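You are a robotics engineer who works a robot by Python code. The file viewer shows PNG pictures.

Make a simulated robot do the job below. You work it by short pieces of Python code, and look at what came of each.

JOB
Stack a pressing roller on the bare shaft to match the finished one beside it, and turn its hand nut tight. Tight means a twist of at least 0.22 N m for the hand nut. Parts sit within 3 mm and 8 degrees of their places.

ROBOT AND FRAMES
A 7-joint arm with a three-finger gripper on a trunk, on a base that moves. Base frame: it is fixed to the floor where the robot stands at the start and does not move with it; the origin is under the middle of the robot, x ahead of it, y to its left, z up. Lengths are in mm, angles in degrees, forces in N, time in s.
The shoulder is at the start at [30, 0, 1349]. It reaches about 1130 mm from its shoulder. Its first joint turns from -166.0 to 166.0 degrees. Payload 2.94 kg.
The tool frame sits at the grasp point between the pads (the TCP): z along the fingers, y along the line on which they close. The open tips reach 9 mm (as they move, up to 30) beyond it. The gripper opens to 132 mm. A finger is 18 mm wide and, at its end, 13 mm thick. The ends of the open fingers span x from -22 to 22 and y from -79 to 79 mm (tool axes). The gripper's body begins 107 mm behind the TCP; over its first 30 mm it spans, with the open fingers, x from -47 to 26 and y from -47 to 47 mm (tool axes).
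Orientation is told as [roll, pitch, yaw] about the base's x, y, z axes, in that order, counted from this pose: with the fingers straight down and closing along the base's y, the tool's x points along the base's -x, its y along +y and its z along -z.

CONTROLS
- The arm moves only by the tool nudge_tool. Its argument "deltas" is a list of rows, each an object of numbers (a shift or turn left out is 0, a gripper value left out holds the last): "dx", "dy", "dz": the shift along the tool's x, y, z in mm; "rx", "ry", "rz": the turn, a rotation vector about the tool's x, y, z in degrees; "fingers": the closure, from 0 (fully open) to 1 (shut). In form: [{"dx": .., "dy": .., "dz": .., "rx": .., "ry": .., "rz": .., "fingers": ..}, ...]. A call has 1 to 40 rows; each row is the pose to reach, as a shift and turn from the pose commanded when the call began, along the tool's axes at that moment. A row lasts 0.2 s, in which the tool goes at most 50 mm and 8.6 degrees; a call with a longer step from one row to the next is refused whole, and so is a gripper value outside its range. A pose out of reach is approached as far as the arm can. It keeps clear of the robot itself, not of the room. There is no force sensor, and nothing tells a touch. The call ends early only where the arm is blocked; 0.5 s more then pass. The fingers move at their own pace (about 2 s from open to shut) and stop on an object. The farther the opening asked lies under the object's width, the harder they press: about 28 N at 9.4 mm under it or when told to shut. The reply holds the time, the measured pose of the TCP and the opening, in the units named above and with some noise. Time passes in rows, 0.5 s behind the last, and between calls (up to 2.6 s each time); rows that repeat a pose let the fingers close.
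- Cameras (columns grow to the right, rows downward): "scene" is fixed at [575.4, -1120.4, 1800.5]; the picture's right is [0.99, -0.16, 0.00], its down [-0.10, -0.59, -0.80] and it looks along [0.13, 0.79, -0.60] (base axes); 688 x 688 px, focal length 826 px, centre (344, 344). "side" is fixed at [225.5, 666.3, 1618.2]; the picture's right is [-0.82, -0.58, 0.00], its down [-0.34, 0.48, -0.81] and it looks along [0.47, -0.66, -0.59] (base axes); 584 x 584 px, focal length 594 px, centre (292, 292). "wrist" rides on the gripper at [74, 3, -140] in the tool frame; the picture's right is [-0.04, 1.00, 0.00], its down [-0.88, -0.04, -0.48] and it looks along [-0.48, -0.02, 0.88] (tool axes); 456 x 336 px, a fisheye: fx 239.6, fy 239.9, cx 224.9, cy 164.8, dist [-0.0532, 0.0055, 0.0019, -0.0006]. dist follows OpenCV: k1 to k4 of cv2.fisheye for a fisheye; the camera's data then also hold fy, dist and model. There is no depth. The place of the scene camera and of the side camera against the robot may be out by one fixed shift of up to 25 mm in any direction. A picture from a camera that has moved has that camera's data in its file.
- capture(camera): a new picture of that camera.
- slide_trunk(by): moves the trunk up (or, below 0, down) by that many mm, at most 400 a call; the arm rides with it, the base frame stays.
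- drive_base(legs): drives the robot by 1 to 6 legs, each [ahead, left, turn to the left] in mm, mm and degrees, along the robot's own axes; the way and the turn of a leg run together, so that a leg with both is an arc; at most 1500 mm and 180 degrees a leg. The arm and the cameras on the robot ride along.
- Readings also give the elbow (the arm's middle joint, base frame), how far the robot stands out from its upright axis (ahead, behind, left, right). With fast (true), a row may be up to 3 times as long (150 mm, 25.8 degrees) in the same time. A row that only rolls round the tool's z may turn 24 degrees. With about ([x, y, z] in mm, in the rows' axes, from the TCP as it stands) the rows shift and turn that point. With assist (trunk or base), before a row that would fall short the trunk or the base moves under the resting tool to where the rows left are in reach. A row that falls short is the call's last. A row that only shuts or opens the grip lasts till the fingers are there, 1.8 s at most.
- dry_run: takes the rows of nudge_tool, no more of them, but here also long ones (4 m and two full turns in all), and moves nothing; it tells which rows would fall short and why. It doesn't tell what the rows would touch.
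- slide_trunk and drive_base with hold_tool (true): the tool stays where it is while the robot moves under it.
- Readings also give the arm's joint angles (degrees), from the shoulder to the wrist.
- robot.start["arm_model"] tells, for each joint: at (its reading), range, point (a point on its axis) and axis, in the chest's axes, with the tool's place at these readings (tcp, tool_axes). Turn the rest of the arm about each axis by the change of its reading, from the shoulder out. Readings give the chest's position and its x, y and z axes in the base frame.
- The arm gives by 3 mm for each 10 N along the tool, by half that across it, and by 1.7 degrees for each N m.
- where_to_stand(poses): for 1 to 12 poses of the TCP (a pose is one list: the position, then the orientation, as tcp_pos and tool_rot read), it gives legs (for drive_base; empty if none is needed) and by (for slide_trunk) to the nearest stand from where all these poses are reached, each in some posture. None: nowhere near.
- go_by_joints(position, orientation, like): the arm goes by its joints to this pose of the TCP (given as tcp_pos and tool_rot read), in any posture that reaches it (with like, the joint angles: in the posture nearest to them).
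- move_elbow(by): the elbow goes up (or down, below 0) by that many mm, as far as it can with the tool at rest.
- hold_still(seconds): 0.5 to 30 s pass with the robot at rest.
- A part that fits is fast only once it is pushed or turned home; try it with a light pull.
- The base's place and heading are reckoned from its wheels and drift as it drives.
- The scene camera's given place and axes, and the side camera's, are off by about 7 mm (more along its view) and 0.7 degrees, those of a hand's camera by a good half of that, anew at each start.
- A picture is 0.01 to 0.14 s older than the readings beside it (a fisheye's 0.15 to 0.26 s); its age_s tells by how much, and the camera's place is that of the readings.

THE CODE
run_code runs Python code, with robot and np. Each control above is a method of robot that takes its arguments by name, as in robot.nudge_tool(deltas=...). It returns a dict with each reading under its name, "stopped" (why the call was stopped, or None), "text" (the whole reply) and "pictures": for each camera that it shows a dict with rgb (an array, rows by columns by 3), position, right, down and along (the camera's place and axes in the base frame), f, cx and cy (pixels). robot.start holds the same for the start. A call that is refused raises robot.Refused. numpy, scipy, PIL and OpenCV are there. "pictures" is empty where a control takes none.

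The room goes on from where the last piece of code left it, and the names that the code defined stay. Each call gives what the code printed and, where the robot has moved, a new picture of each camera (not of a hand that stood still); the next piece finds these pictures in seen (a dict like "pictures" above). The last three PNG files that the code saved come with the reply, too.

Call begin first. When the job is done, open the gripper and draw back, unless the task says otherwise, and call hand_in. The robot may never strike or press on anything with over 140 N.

Request:
begin()

```text
The code runs in /workdir/runs/start0.
time_s: 0.0
tcp_pos: [383.4, -368.1, 1247.9]
tool_rot: [0.0, 0.1, 0.1]
finger_gap: 131.7
joint angles: [46.3, 3.2, 26.4, 99.5, 0.1, 50.9, -46.3]
elbow: [142.6, -115.6, 1747.1]
trunk travel left (down, up): [-413.0, 127.0]
robot x, y, heading: [0.4, -1.8, -0.1]
stands out: [449.0, 270.0, 270.0, 456.0]
chest position: [3.3, -1.2, 1346.7]
chest axes: [[1.0, 0.0, -0.0029], [0.0, 1.0, 0.0015], [0.0029, -0.0015, 1.0]]
at 0 s; pictures: scene, wrist, side
```

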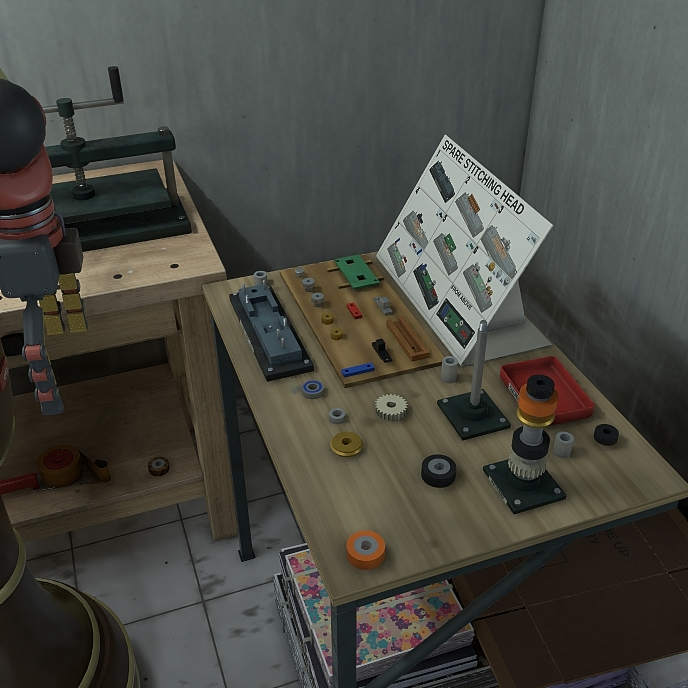

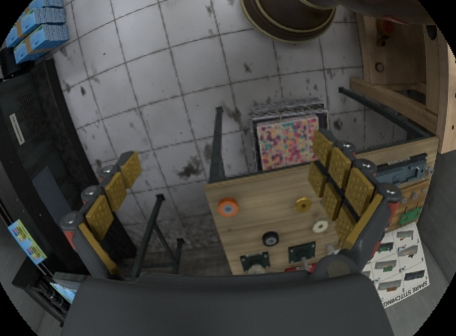

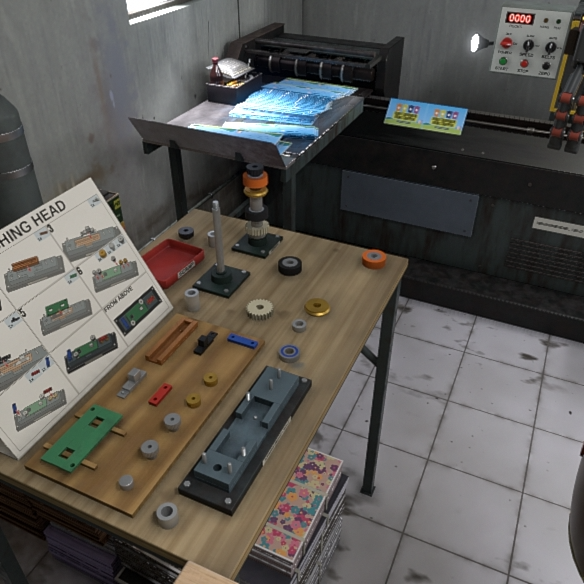

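```python
from PIL import Image
import cv2, time
print(robot.start.keys())
print(robot.start['text'])
print(robot.start['arm_model'])
P=robot.start['pictures']
for k,v in P.items(): print(k,{a:b for a,b in v.items() if a!='rgb'})
def crop(p,box,s,name):
    im=Image.fromarray(p['rgb']).crop(box); im=im.resize((int(im.width*s),int(im.height*s)),Image.LANCZOS); im.save(name)
crop(P['scene'],(290,300,640,590),3.4,'a.png')
crop(P['side'],(150,150,410,380),4.4,'b.png')
```

```text
dict_keys(['stopped', 'text', 'time_s', 'tcp_pos', 'tool_rot', 'finger_gap', 'joint angles', 'elbow', 'trunk travel left (down, up)', 'robot x, y, heading', 'stands out', 'chest position', 'chest axes', 'pictures', 'arm_model'])
time_s: 0.0
tcp_pos: [383.4, -368.1, 1247.9]
tool_rot: [0.0, 0.1, 0.1]
finger_gap: 131.7
joint angles: [46.3, 3.2, 26.4, 99.5, 0.1, 50.9, -46.3]
elbow: [142.6, -115.6, 1747.1]
trunk travel left (down, up): [-413.0, 127.0]
robot x, y, heading: [0.4, -1.8, -0.1]
stands out: [449.0, 270.0, 270.0, 456.0]
chest position: [3.3, -1.2, 1346.7]
chest axes: [[1.0, 0.0, -0.0029], [0.0, 1.0, 0.0015], [0.0029, -0.0015, 1.0]]
{'at': [46.25, 3.22, 26.37, 99.46, 0.06, 50.86, -46.29], 'range': [[-164.0, 164.0], [-84.0, 118.0], [-26.0, 95.0], [2.0, 147.0], [-164.0, 164.0], [-115.0, 115.0], [-172.0, 172.0]], 'point': [[26.6, 1.8, -176.9], [26.1, 2.1, 1.1], [34.1, -6.6, 224.4], [134.9, -112.2, 398.8], [224.1, -205.4, 348.3], [375.4, -363.1, 172.1], [375.7, -363.2, 102.1]], 'axis': [[0.0029, -0.0015, -1.0], [0.7224, 0.6915, 0.001], [0.7224, 0.6915, 0.001], [0.7224, 0.6915, 0.001], [0.5389, -0.562, -0.6275], [0.7229, 0.691, 0.0019], [0.0047, -0.0021, -1.0]], 'slides': [False, False, False, False, False, False, False], 'tcp': [376.6, -363.7, -95.9], 'tool_axes': [[-1.0, 0.0, -0.0047], [0.0, 1.0,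 -0.0021], [0.0047, -0.0021, -1.0]]}
scene {'position': array([  575.4, -1120.4,  1800.5]), 'right': array([ 0.9867, -0.1623,  0.    ]), 'down': array([-0.0974, -0.5919, -0.8001]), 'along': array([ 0.1299,  0.7895, -0.5999]), 'f': 826.3, 'cx': 344.0, 'cy': 344.0, 'age_s': 0.105}
wrist {'position': array([ 310.1, -363.2, 1389. ]), 'right': array([4.330e-02, 9.991e-01, 7.000e-04]), 'down': array([ 0.8789, -0.0385,  0.4754]), 'along': array([ 0.4749, -0.0199, -0.8798]), 'f': 239.6, 'cx': 224.9, 'cy': 164.8, 'fy': 239.9, 'dist': array([-0.0532,  0.0055,  0.0019, -0.0006]), 'model': 'fisheye', 'age_s': 0.193}
side {'position': array([ 225.5,  666.3, 1618.2]), 'right': array([-0.8159, -0.5782,  0.    ]), 'down': array([-0.3401,  0.4799, -0.8087]), 'along': array([ 0.4676, -0.6598, -0.5882]), 'f': 594.0, 'cx': 292.0, 'cy': 292.0, 'age_s': 0.113}
at 0 s; pictures: a.png, b.png
```

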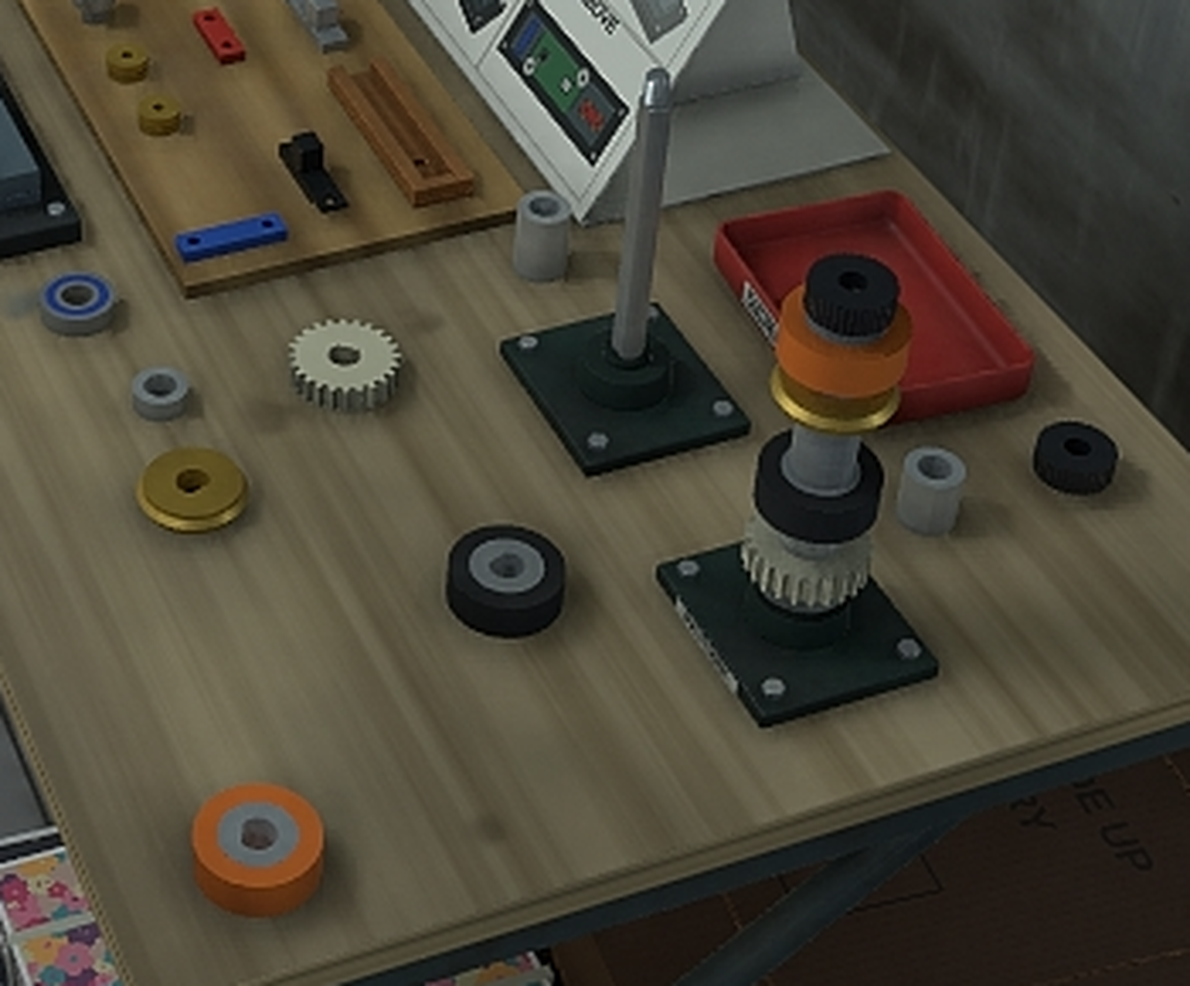

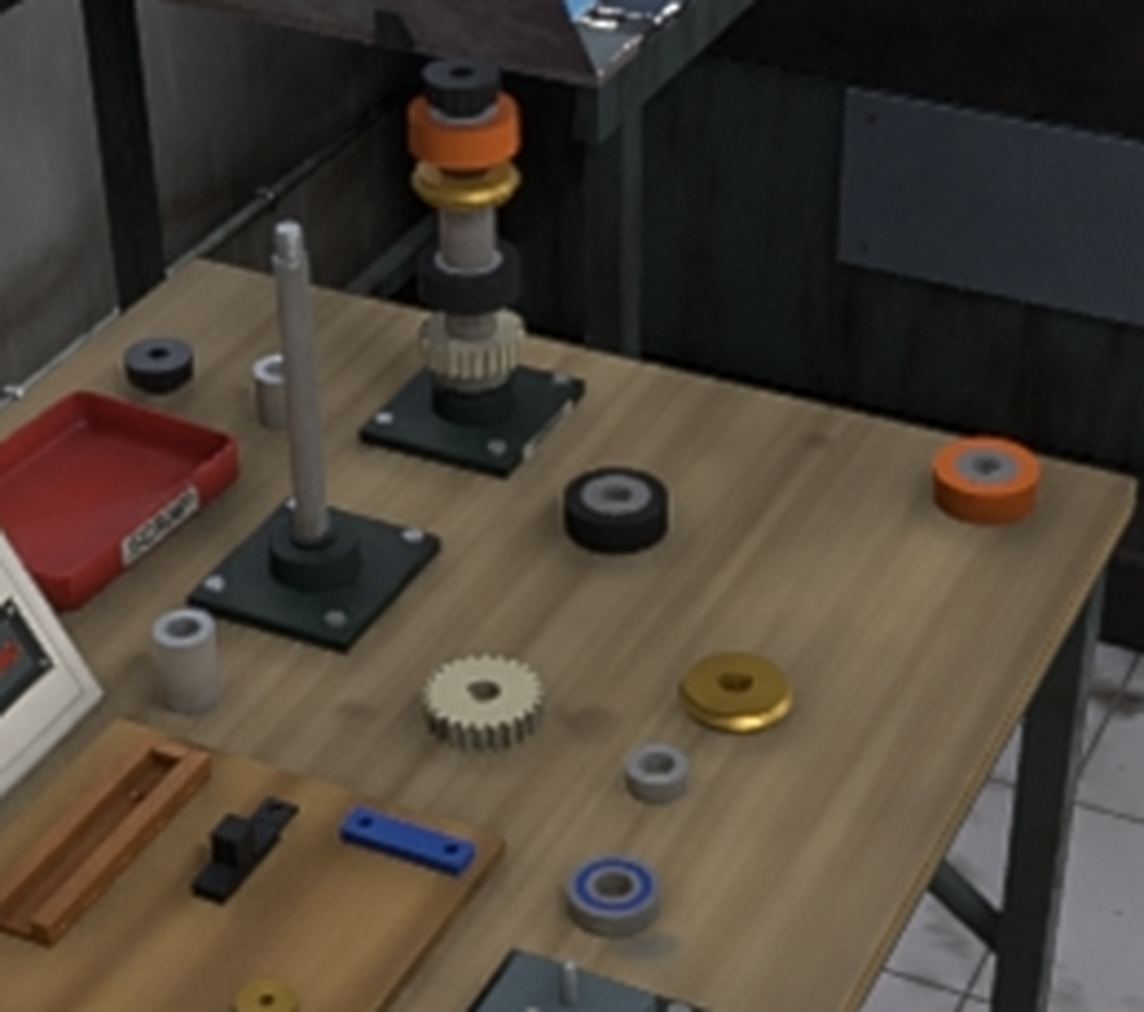

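```python
from scipy.spatial.transform import Rotation as Rot
np.set_printoptions(precision=2,suppress=True,linewidth=160)
def ray(p,u,v):
    if p.get('model')=='fisheye':
        x=(u-p['cx'])/p['f']; y=(v-p['cy'])/p['fy']; td=np.hypot(x,y); k=p['dist']; t=td
        for i in range(20): t=td/(1+k[0]*t**2+k[1]*t**4+k[2]*t**6+k[3]*t**8)
        s=np.sin(t)/max(td,1e-9); d=x*s*p['right']+y*s*p['down']+np.cos(t)*p['along']
    else:
        d=(u-p['cx'])/p['f']*p['right']+(v-p['cy'])/p['f']*p['down']+p['along']
    return np.array(p['position'],float),d/np.linalg.norm(d)
def proj(p,X):
    X=np.asarray(X,float)-p['position']; x=X@p['right']; y=X@p['down']; z=X@p['along']
    if p.get('model')=='fisheye':
        r=np.hypot(x,y); t=np.arctan2(r,z); k=p['dist']; td=t*(1+k[0]*t**2+k[1]*t**4+k[2]*t**6+k[3]*t**8)
        return np.stack([p['cx']+p['f']*td*x/r,p['cy']+p['fy']*td*y/r],-1)
    return np.stack([p['cx']+p['f']*x/z,p['cy']+p['f']*y/z],-1)
def tri(rays):
    A=np.zeros((3,3));b=np.zeros(3)
    for o,d in rays:
        M=np.eye(3)-np.outer(d,d);A+=M;b+=M@o
    X=np.linalg.solve(A,b)
    return X,[round(float(np.linalg.norm(np.cross(X-o,d))),1) for o,d in rays]
def onz(p,u,v,z):
    o,d=ray(p,u,v); return o+d*(z-o[2])/d[2]
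pts={'orange':((258,833),(986,465)),'black':((506,565),(616,494)),'gear':((344,354),(483,690)),'brass':((192,480),(735,683)),'short':((160,384),(657,763)),'bearing':((78,295),(613,884)),'spA':((543,206),(184,627)),'spB':((934,465),(278,364)),'nut':((1076,446),(158,354)),'shafttop':((657,76),(288,228)),'modeltop':((852,282),(461,71)),'shaftbase':((629,355),(312,538)),'screw':((598,440),(414,536))}
for k,(a,b) in pts.items():
    ra=ray(P['scene'],290+a[0]/3.4-.5,300+a[1]/3.4-.5); rb=ray(P['side'],150+b[0]/4.4-.5,150+b[1]/4.4-.5)
    print(k,*tri([ra,rb]))
print(tri([ray(P['scene'],260,274),ray(P['side'],166,510)]))
print(tri([ray(P['scene'],334,600),ray(P['side'],408,260)]))
crop(P['scene'],(440,310,620,520),6,'a.png')
crop(P['scene'],(210,230,450,400),5,'b.png')
```

```text
orange [ 732.16 -378.87  885.96] [5.1, 5.1]
black [ 872.14 -244.67  885.5 ] [5.8, 5.8]
gear [831.62 -82.04 878.83] [6.0, 6.0]
brass [ 741.76 -157.65  876.28] [5.5, 5.5]
short [737.41 -87.57 876.47] [5.6, 5.6]
bearing [706.84 -11.2  875.17] [5.8, 5.8]
spA [951.02 -12.53 905.12] [6.5, 6.5]
spB [1082.27 -225.22  898.99] [6.6, 6.6]
nut [1160.42 -211.36  886.02] [5.8, 5.8]
shafttop [ 964.08 -117.76 1060.91] [7.0, 7.0]
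modeltop [ 995.09 -283.98 1069.39] [6.5, 6.5]
shaftbase [ 966.85 -118.35  890.62] [5.9, 5.9]
screw [ 939.23 -163.05  878.27] [5.6, 5.6]
(array([647.21, 365.24, 881.08]), [7.1, 7.1])
(array([ 676.18, -444.57,  860.2 ]), [3.5, 3.5])
at 0 s; pictures: a.png, b.png
```

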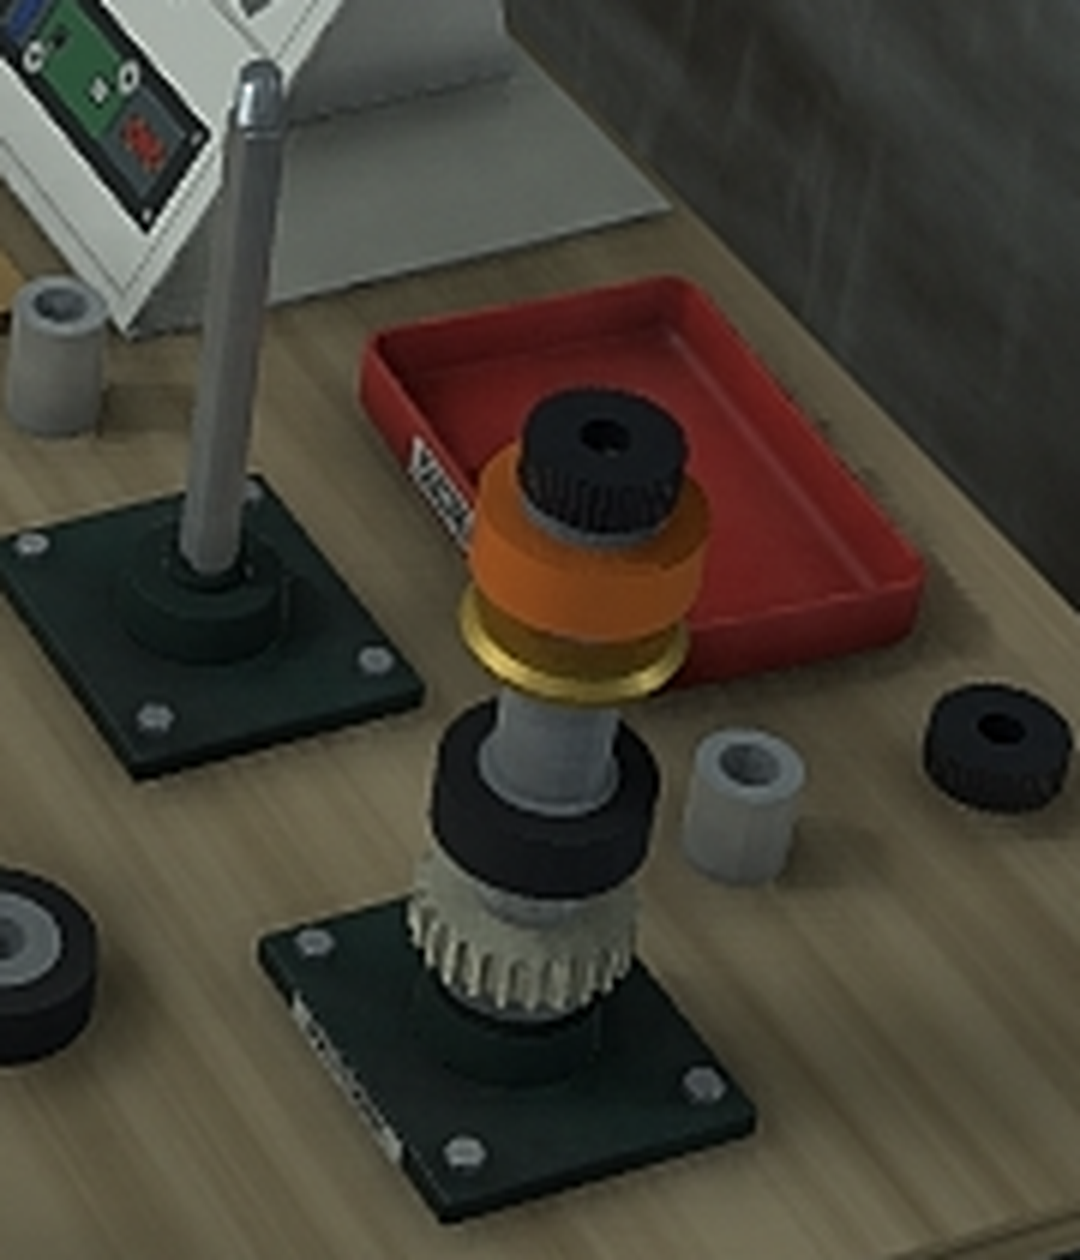

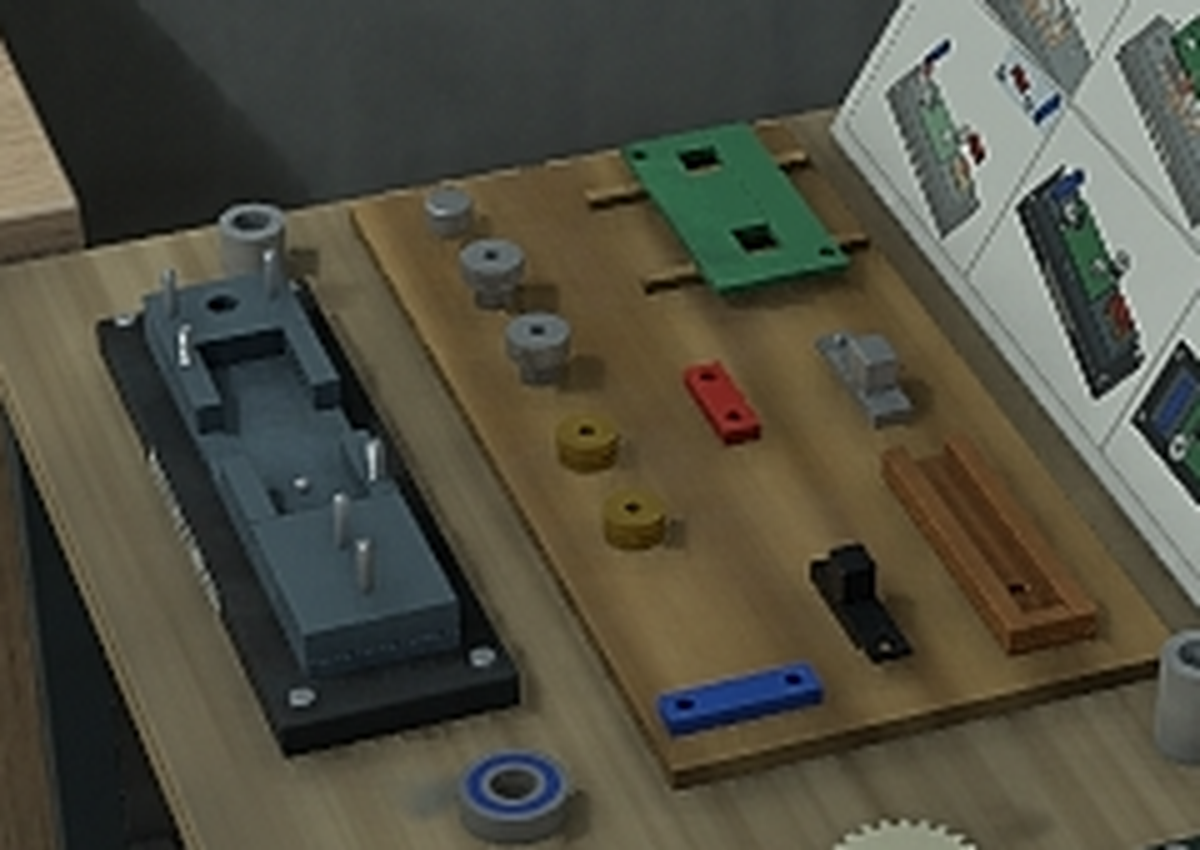

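```python
crop(P['wrist'],(0,0,456,336),3,'a.png')
crop(P['scene'],(0,380,480,688),2.5,'b.png')
crop(P['side'],(200,380,584,584),3,'c.png')
print(onz(P['scene'],204,284,863),onz(P['scene'],334,600,863),onz(P['scene'],688,492,863))
print(onz(P['scene'],246,560,0), onz(P['side'],367,493,0))
print(robot.where_to_stand(poses=[[1160,-211,875,0,0,0],[965,-118,1120,0,0,0],[732,-378,875,0,0,0],[647,365,875,0,0,0]]))
print(robot.where_to_stand(poses=[[965,-118,1120,0,0,0],[965,-118,900,0,0,0],[732,-378,875,0,0,0]]))
```

```text
[523.14 367.65 863.  ] [ 672.47 -447.96  863.  ] [1235.42 -343.47  863.  ]
[547.39 335.09   0.  ] [ 693.95 -404.7    -0.  ]
{'stopped': None, 'text': 'legs: [[375.0, -225.0, 0.0]]\nby: -100.0', 'legs': [[375.0, -225.0, 0.0]], 'by': -100.0, 'pictures': {}}
{'stopped': None, 'text': 'legs: [[300.0, 0.0, 0.0]]\nby: 0.0', 'legs': [[300.0, 0.0, 0.0]], 'by': 0.0, 'pictures': {}}
at 0 s; pictures: scene, wrist, side, a.png, b.png, c.png
```

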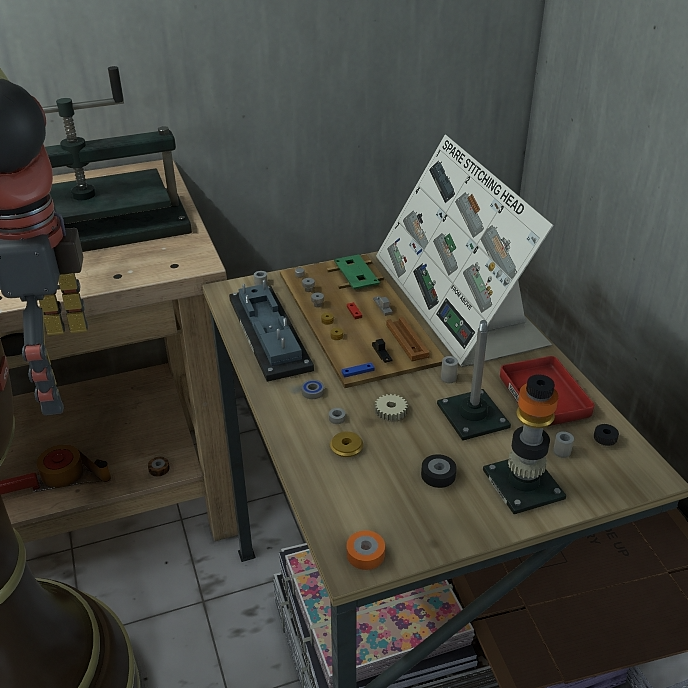

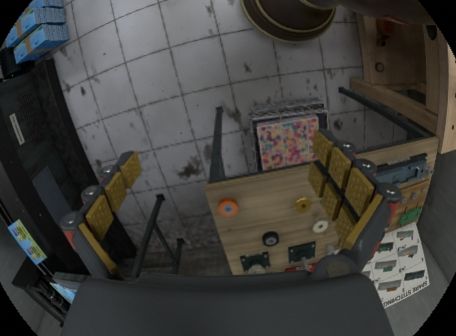

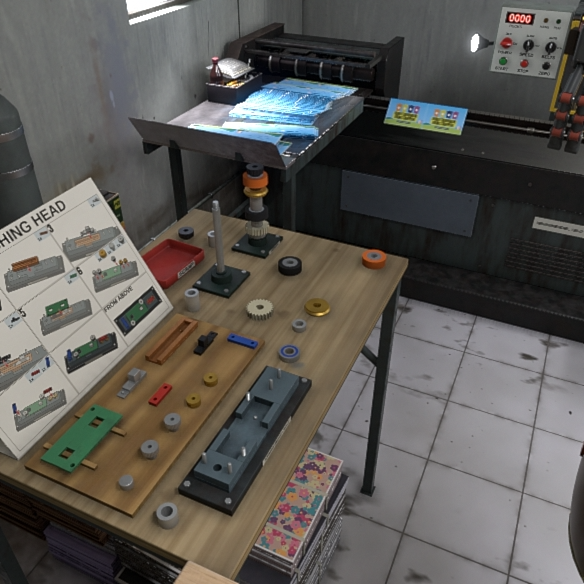

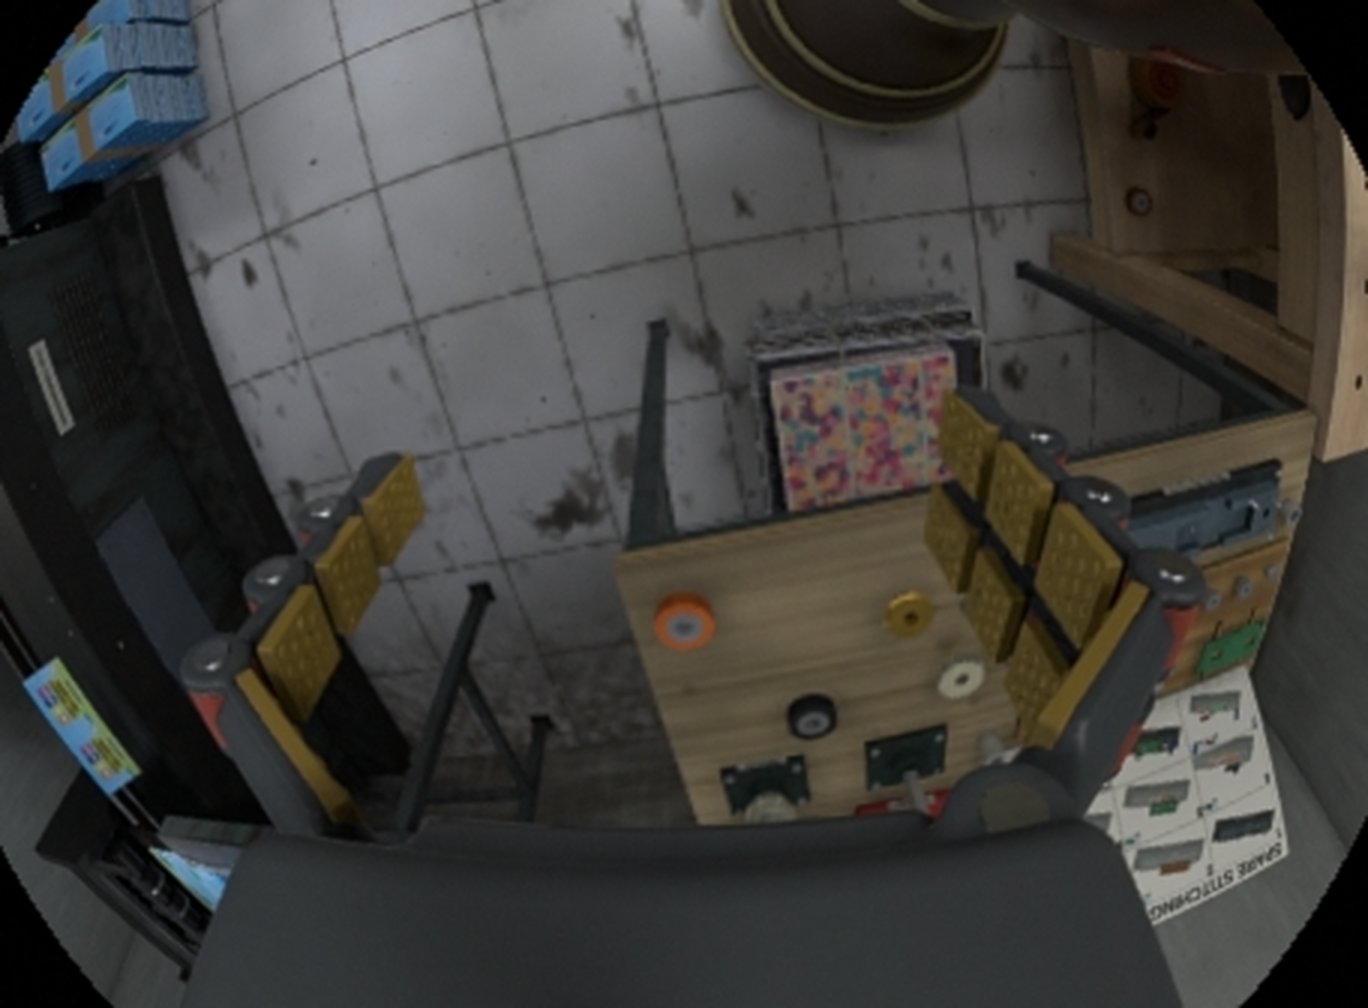

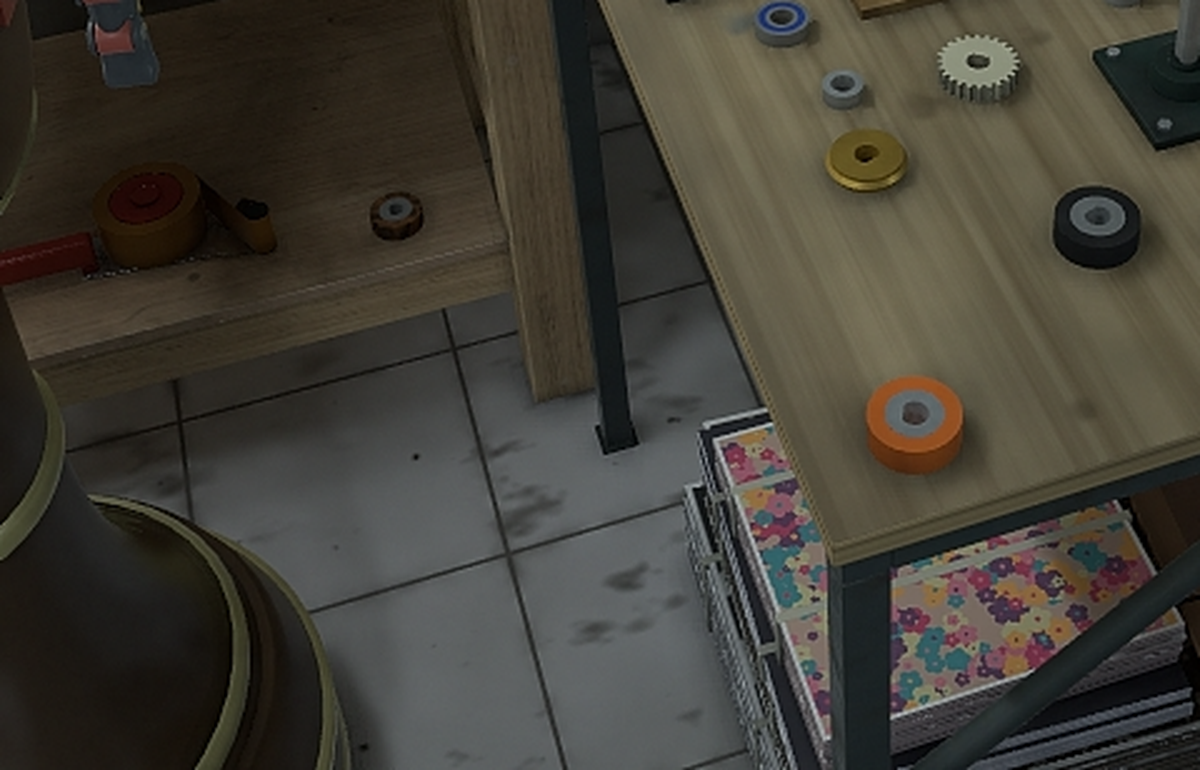

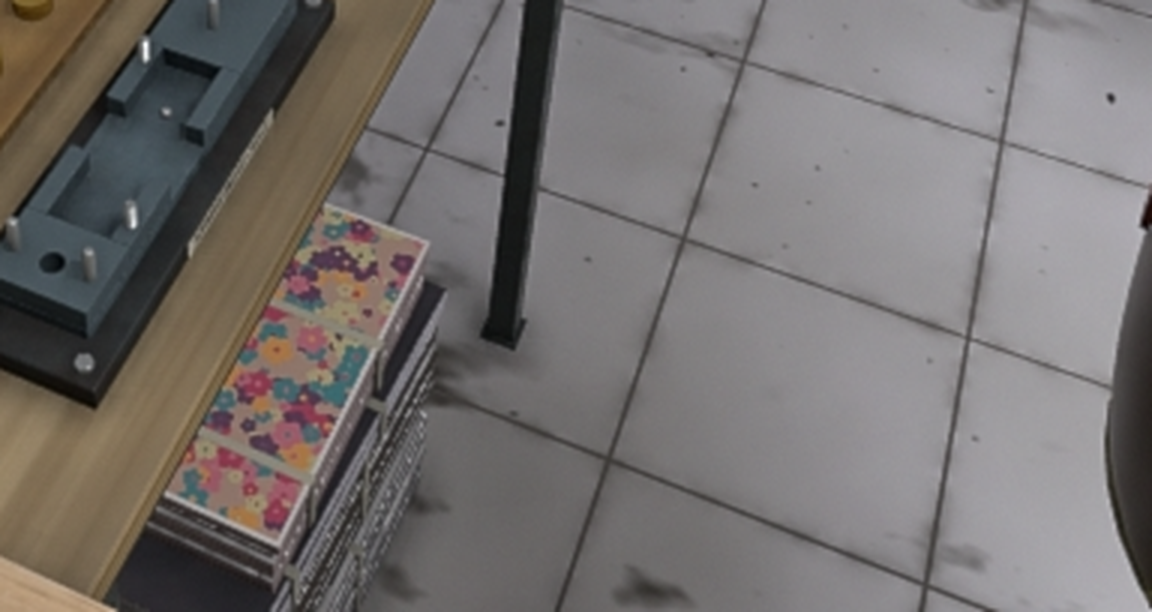

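```python
for u,v in [(755,318),(965,295),(657,325),(1022,266),(880,128),(1052,240)]:
    print(onz(P['wrist'],u/3,v/3,0))
print(tri([ray(P['wrist'],752/3,355/3),ray(P['side'],200+446/3,380+289/3)]))
print(tri([ray(P['wrist'],620/3,556/3),ray(P['side'],408,260)]))
print(tri([ray(P['wrist'],685/3,626/3),ray(P['side'],150+986/4.4,150+465/4.4),ray(P['scene'],290+258/3.4,300+833/3.4)]))
R0=np.diag([-1.,1,-1])
def rotm(rpy): return Rot.from_euler('xyz',rpy,degrees=True).as_matrix()@R0
def rpy(R): return Rot.from_matrix(R@R0.T).as_euler('xyz',degrees=True)
r=robot.capture(camera='wrist'); print(r['text']); print(r.keys())
```

```text
[ 668.86 -217.76    0.  ]
[615.17 230.03   0.  ]
[ 676.6 -413.2    0. ]
[543.51 363.87   0.  ]
[275.4   35.92   0.  ]
[479.26 436.62   0.  ]
(array([ 675.98, -249.64,  257.78]), [9.8, 9.8])
(array([ 663.47, -426.25,  866.92]), [10.8, 10.8])
(array([ 729.  , -375.  ,  881.22]), [8.2, 8.8, 2.7])
taken
dict_keys(['stopped', 'text', 'taken', 'pictures'])
at 0 s; pictures: none, as the robot has not moved
```

```python
r=robot.drive_base(legs=[[340,-190,0]]); print(r['text'])
```

```text
time_s: 3.3
tcp_pos: [723.9, -557.1, 1248.6]
tool_rot: [0.0, 0.1, 0.0]
finger_gap: 131.7
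joint angles: [46.3, 3.0, 26.4, 99.6, 0.1, 50.9, -46.3]
elbow: [483.1, -305.1, 1747.6]
trunk travel left (down, up): [-413.0, 127.0]
robot x, y, heading: [340.0, -192.1, -0.2]
stands out: [448.0, 294.0, 271.0, 455.0]
chest position: [344.5, -192.2, 1347.6]
chest axes: [[1.0, -0.0008, -0.0025], [0.0008, 1.0, 0.0012], [0.0025, -0.0012, 1.0]]
at 3 s; pictures: scene, wrist, side
```

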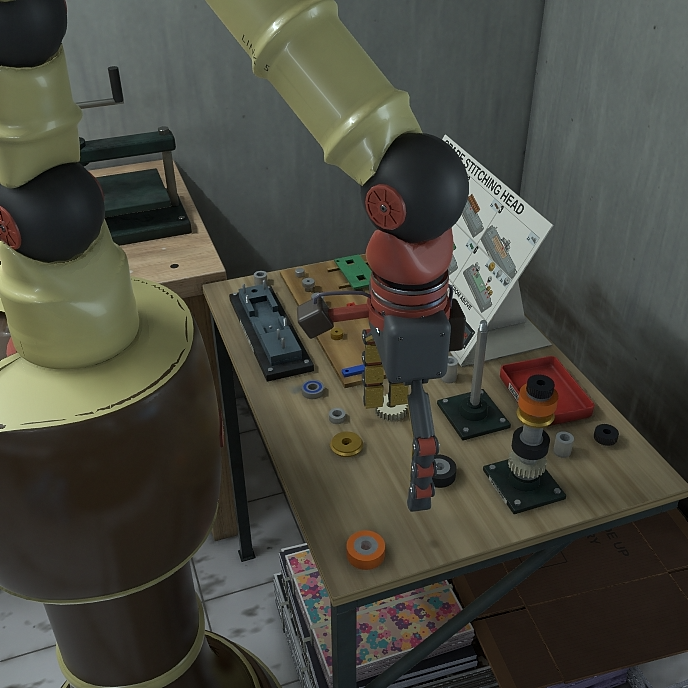

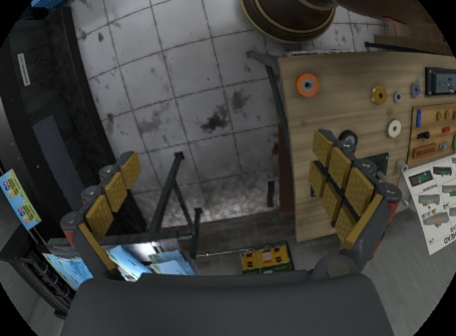

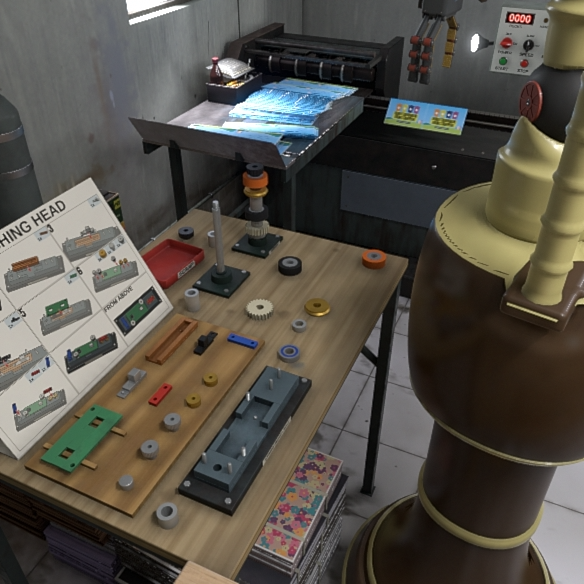

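```python
LOG=[]
class S: pass
st=S(); st.p=np.array(r['tcp_pos'],float); st.R=rotm(r['tool_rot']); st.r=r; st.f=0.0
def meas(r): return np.array(r['tcp_pos'],float), rotm(r['tool_rot'])
def show(r):
    print('t',r['time_s'],'tcp',r['tcp_pos'],'rot',r['tool_rot'],'gap',r['finger_gap'],'q',r['joint angles'],'stopped',r['stopped'],'| cmd',st.p,rpy(st.R))
def mkrows(poses,f=None):
    rows=[]
    for i,(p,R) in enumerate(poses):
        d=st.R.T@(np.asarray(p,float)-st.p); w=Rot.from_matrix(st.R.T@R).as_rotvec(degrees=True)
        row=dict(dx=float(d[0]),dy=float(d[1]),dz=float(d[2]),rx=float(w[0]),ry=float(w[1]),rz=float(w[2]))
        if f is not None: row['fingers']=float(f)
        rows.append(row)
    return rows
def path(p,R,step,rstep,p0=None,R0_=None):
    p0=st.p if p0 is None else p0; Ra=st.R if R0_ is None else R0_
    w=Rot.from_matrix(Ra.T@R).as_rotvec(); p=np.asarray(p,float)
    n=max(1,int(np.ceil(np.linalg.norm(p-p0)/step)),int(np.ceil(np.degrees(np.linalg.norm(w))/rstep)))
    return [(p0+(p-p0)*k/n,Ra@Rot.from_rotvec(w*k/n).as_matrix()) for k in range(1,n+1)]
def run(poses,f=None,v=True):
    for i in range(0,len(poses),40):
        ch=poses[i:i+40]
        r=robot.nudge_tool(deltas=mkrows(ch,f)); st.r=r
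        if f is not None: st.f=f
        if r['stopped']:
            st.p,st.R=meas(r); print('STOPPED',r['text']); return r
        st.p,st.R=np.array(ch[-1][0],float),ch[-1][1]
    if v: show(r)
    return r
def go(p=None,o=None,step=30,rstep=6,f=None,v=True):
    p=st.p if p is None else p
    R=st.R if o is None else (rotm(o) if np.ndim(o)==1 else o)
    return run(path(p,R,step,rstep),f,v)
def dry(p,o):
    R=rotm(o) if np.ndim(o)==1 else o
    ps=path(p,R,40,8); ps=ps[-40:]
    print(robot.dry_run(deltas=mkrows(ps))['text'])
def grip(f,v=True):
    return run([(st.p,st.R)],f,v)
def snap(tag=None,n=1,wait=0.5):
    r=robot.hold_still(seconds=wait); st.r=r
    ps=[robot.capture(camera='wrist')['pictures']['wrist'] for i in range(n)]
    p=dict(ps[0])
    p['tcp'],p['R']=meas(r); p['cp'],p['cR']=st.p.copy(),st.R.copy(); p['tag']=tag; p['gap']=r['finger_gap']
    if n>1: p['rgb']=np.mean([q['rgb'].astype(float) for q in ps],0).round().astype(np.uint8)
    LOG.append(p); return p
def big(p,name='a.png',s=3,box=None,gain=1):
    q=dict(rgb=np.clip(p['rgb'].astype(float)*gain,0,255).astype(np.uint8))
    crop(q,box or (0,0,p['rgb'].shape[1],p['rgb'].shape[0]),s,name)
go([850,-220,1160],[0,0,0])
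p=snap('ov',4); big(p); print({a:b for a,b in p.items() if a!='rgb'})
for i in range(4):
    r=robot.hold_still(seconds=.5); print(r['tcp_pos'],r['tool_rot'],r['finger_gap'])
```

```text
t 6.8 tcp [849.5, -219.0, 1160.3] rot [-0.1, 0.1, 0.1] gap 131.7 q [3.6, 4.0, 32.7, 104.2, 0.1, 38.9, -3.7] stopped None | cmd [ 850. -220. 1160.] [0. 0. 0.]
{'position': array([ 777.3, -217.7, 1301.3]), 'right': array([ 0.04,  1.  , -0.  ]), 'down': array([ 0.88, -0.04,  0.47]), 'along': array([ 0.47, -0.02, -0.88]), 'f': 239.6, 'cx': 224.9, 'cy': 164.8, 'fy': 239.9, 'dist': array([-0.05,  0.01,  0.  , -0.  ]), 'model': 'fisheye', 'age_s': 0.198, 'tcp': array([ 849.1, -219.2, 1160.4]), 'R': array([[-1., -0., -0.],
       [-0.,  1., -0.],
       [ 0., -0., -1.]]), 'cp': array([ 850., -220., 1160.]), 'cR': array([[-1.,  0.,  0.],
       [ 0.,  1.,  0.],
       [-0.,  0., -1.]]), 'tag': 'ov', 'gap': 131.7}
[849.0, -219.2, 1160.4] [-0.1, 0.1, 0.1] 131.7
[849.1, -219.2, 1160.4] [-0.1, 0.1, 0.1] 131.7
[849.1, -219.2, 1160.4] [-0.1, 0.1, 0.1] 131.7
[849.1, -219.2, 1160.4] [-0.1, 0.1, 0.1] 131.7
at 9 s; pictures: scene, wrist, side, a.png
```

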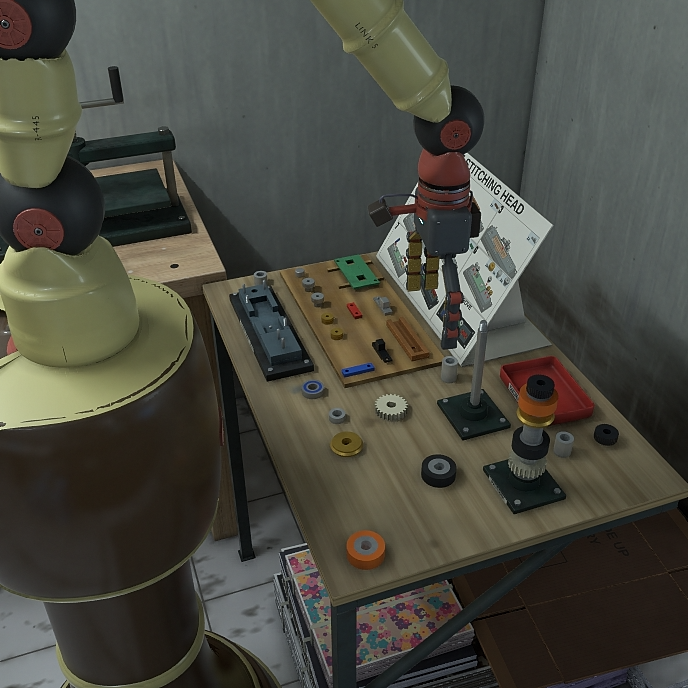

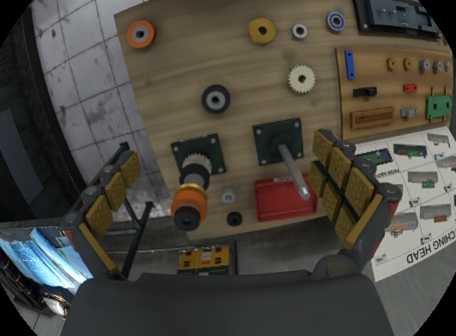

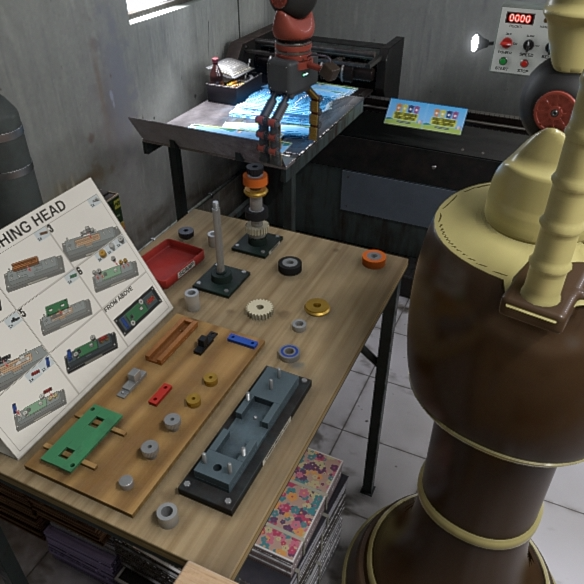

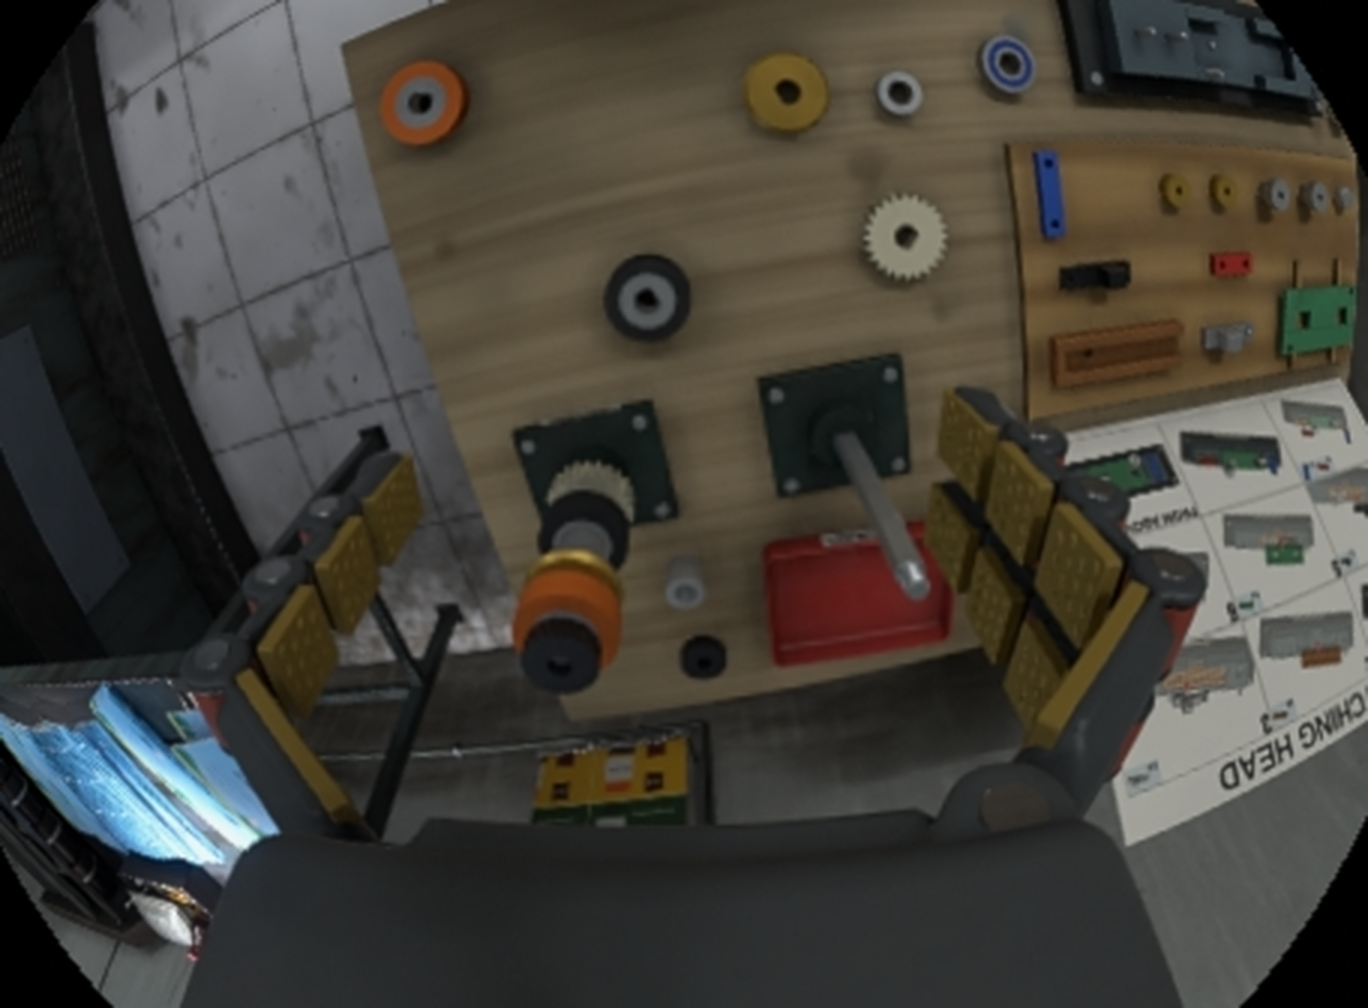

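```python
def topview(p,c,half,z,s=10):
    # rectified view of plane z round c; picture right=+y, down=+x
    n=int(2*half*s); g=(np.arange(n)+.5)/s-half
    X,Y=np.meshgrid(g+c[0],g+c[1],indexing='ij')
    uv=proj(p,np.stack([X,Y,np.full_like(X,z)],-1)).astype(np.float32)
    return cv2.remap(p['rgb'],uv[...,0],uv[...,1],cv2.INTER_CUBIC)
p0=LOG[-1]
print(onz(p0,912/3,575/3,1061),onz(p0,560/3,662/3,1069),onz(p0,905/3,235/3,879),onz(p0,422/3,102/3,885))
go([1000,-122,1130],[0,0,0]); p=snap('shaft',4); big(p,'a.png')
go([1035,-122,1110],[0,0,0]); p=snap('shaft',4); big(p,'b.png')
```

```text
[ 949.52 -124.06 1061.  ] [ 982.57 -276.45 1069.  ] [832.13 -80.59 879.  ] [ 734.31 -364.09  885.  ]
t 11.3 tcp [1000.3, -121.0, 1131.5] rot [-0.1, 0.1, 0.0] gap 131.7 q [-6.2, 25.0, 27.1, 81.0, 0.1, 46.7, 6.2] stopped None | cmd [1000. -122. 1130.] [0. 0. 0.]
t 13.3 tcp [1036.8, -121.1, 1110.5] rot [-0.1, 0.2, 0.1] gap 131.7 q [-5.9, 31.3, 25.6, 74.8, 0.1, 48.1, 5.8] stopped None | cmd [1035. -122. 1110.] [0. 0. 0.]
at 14 s; pictures: scene, wrist, side, a.png, b.png
```

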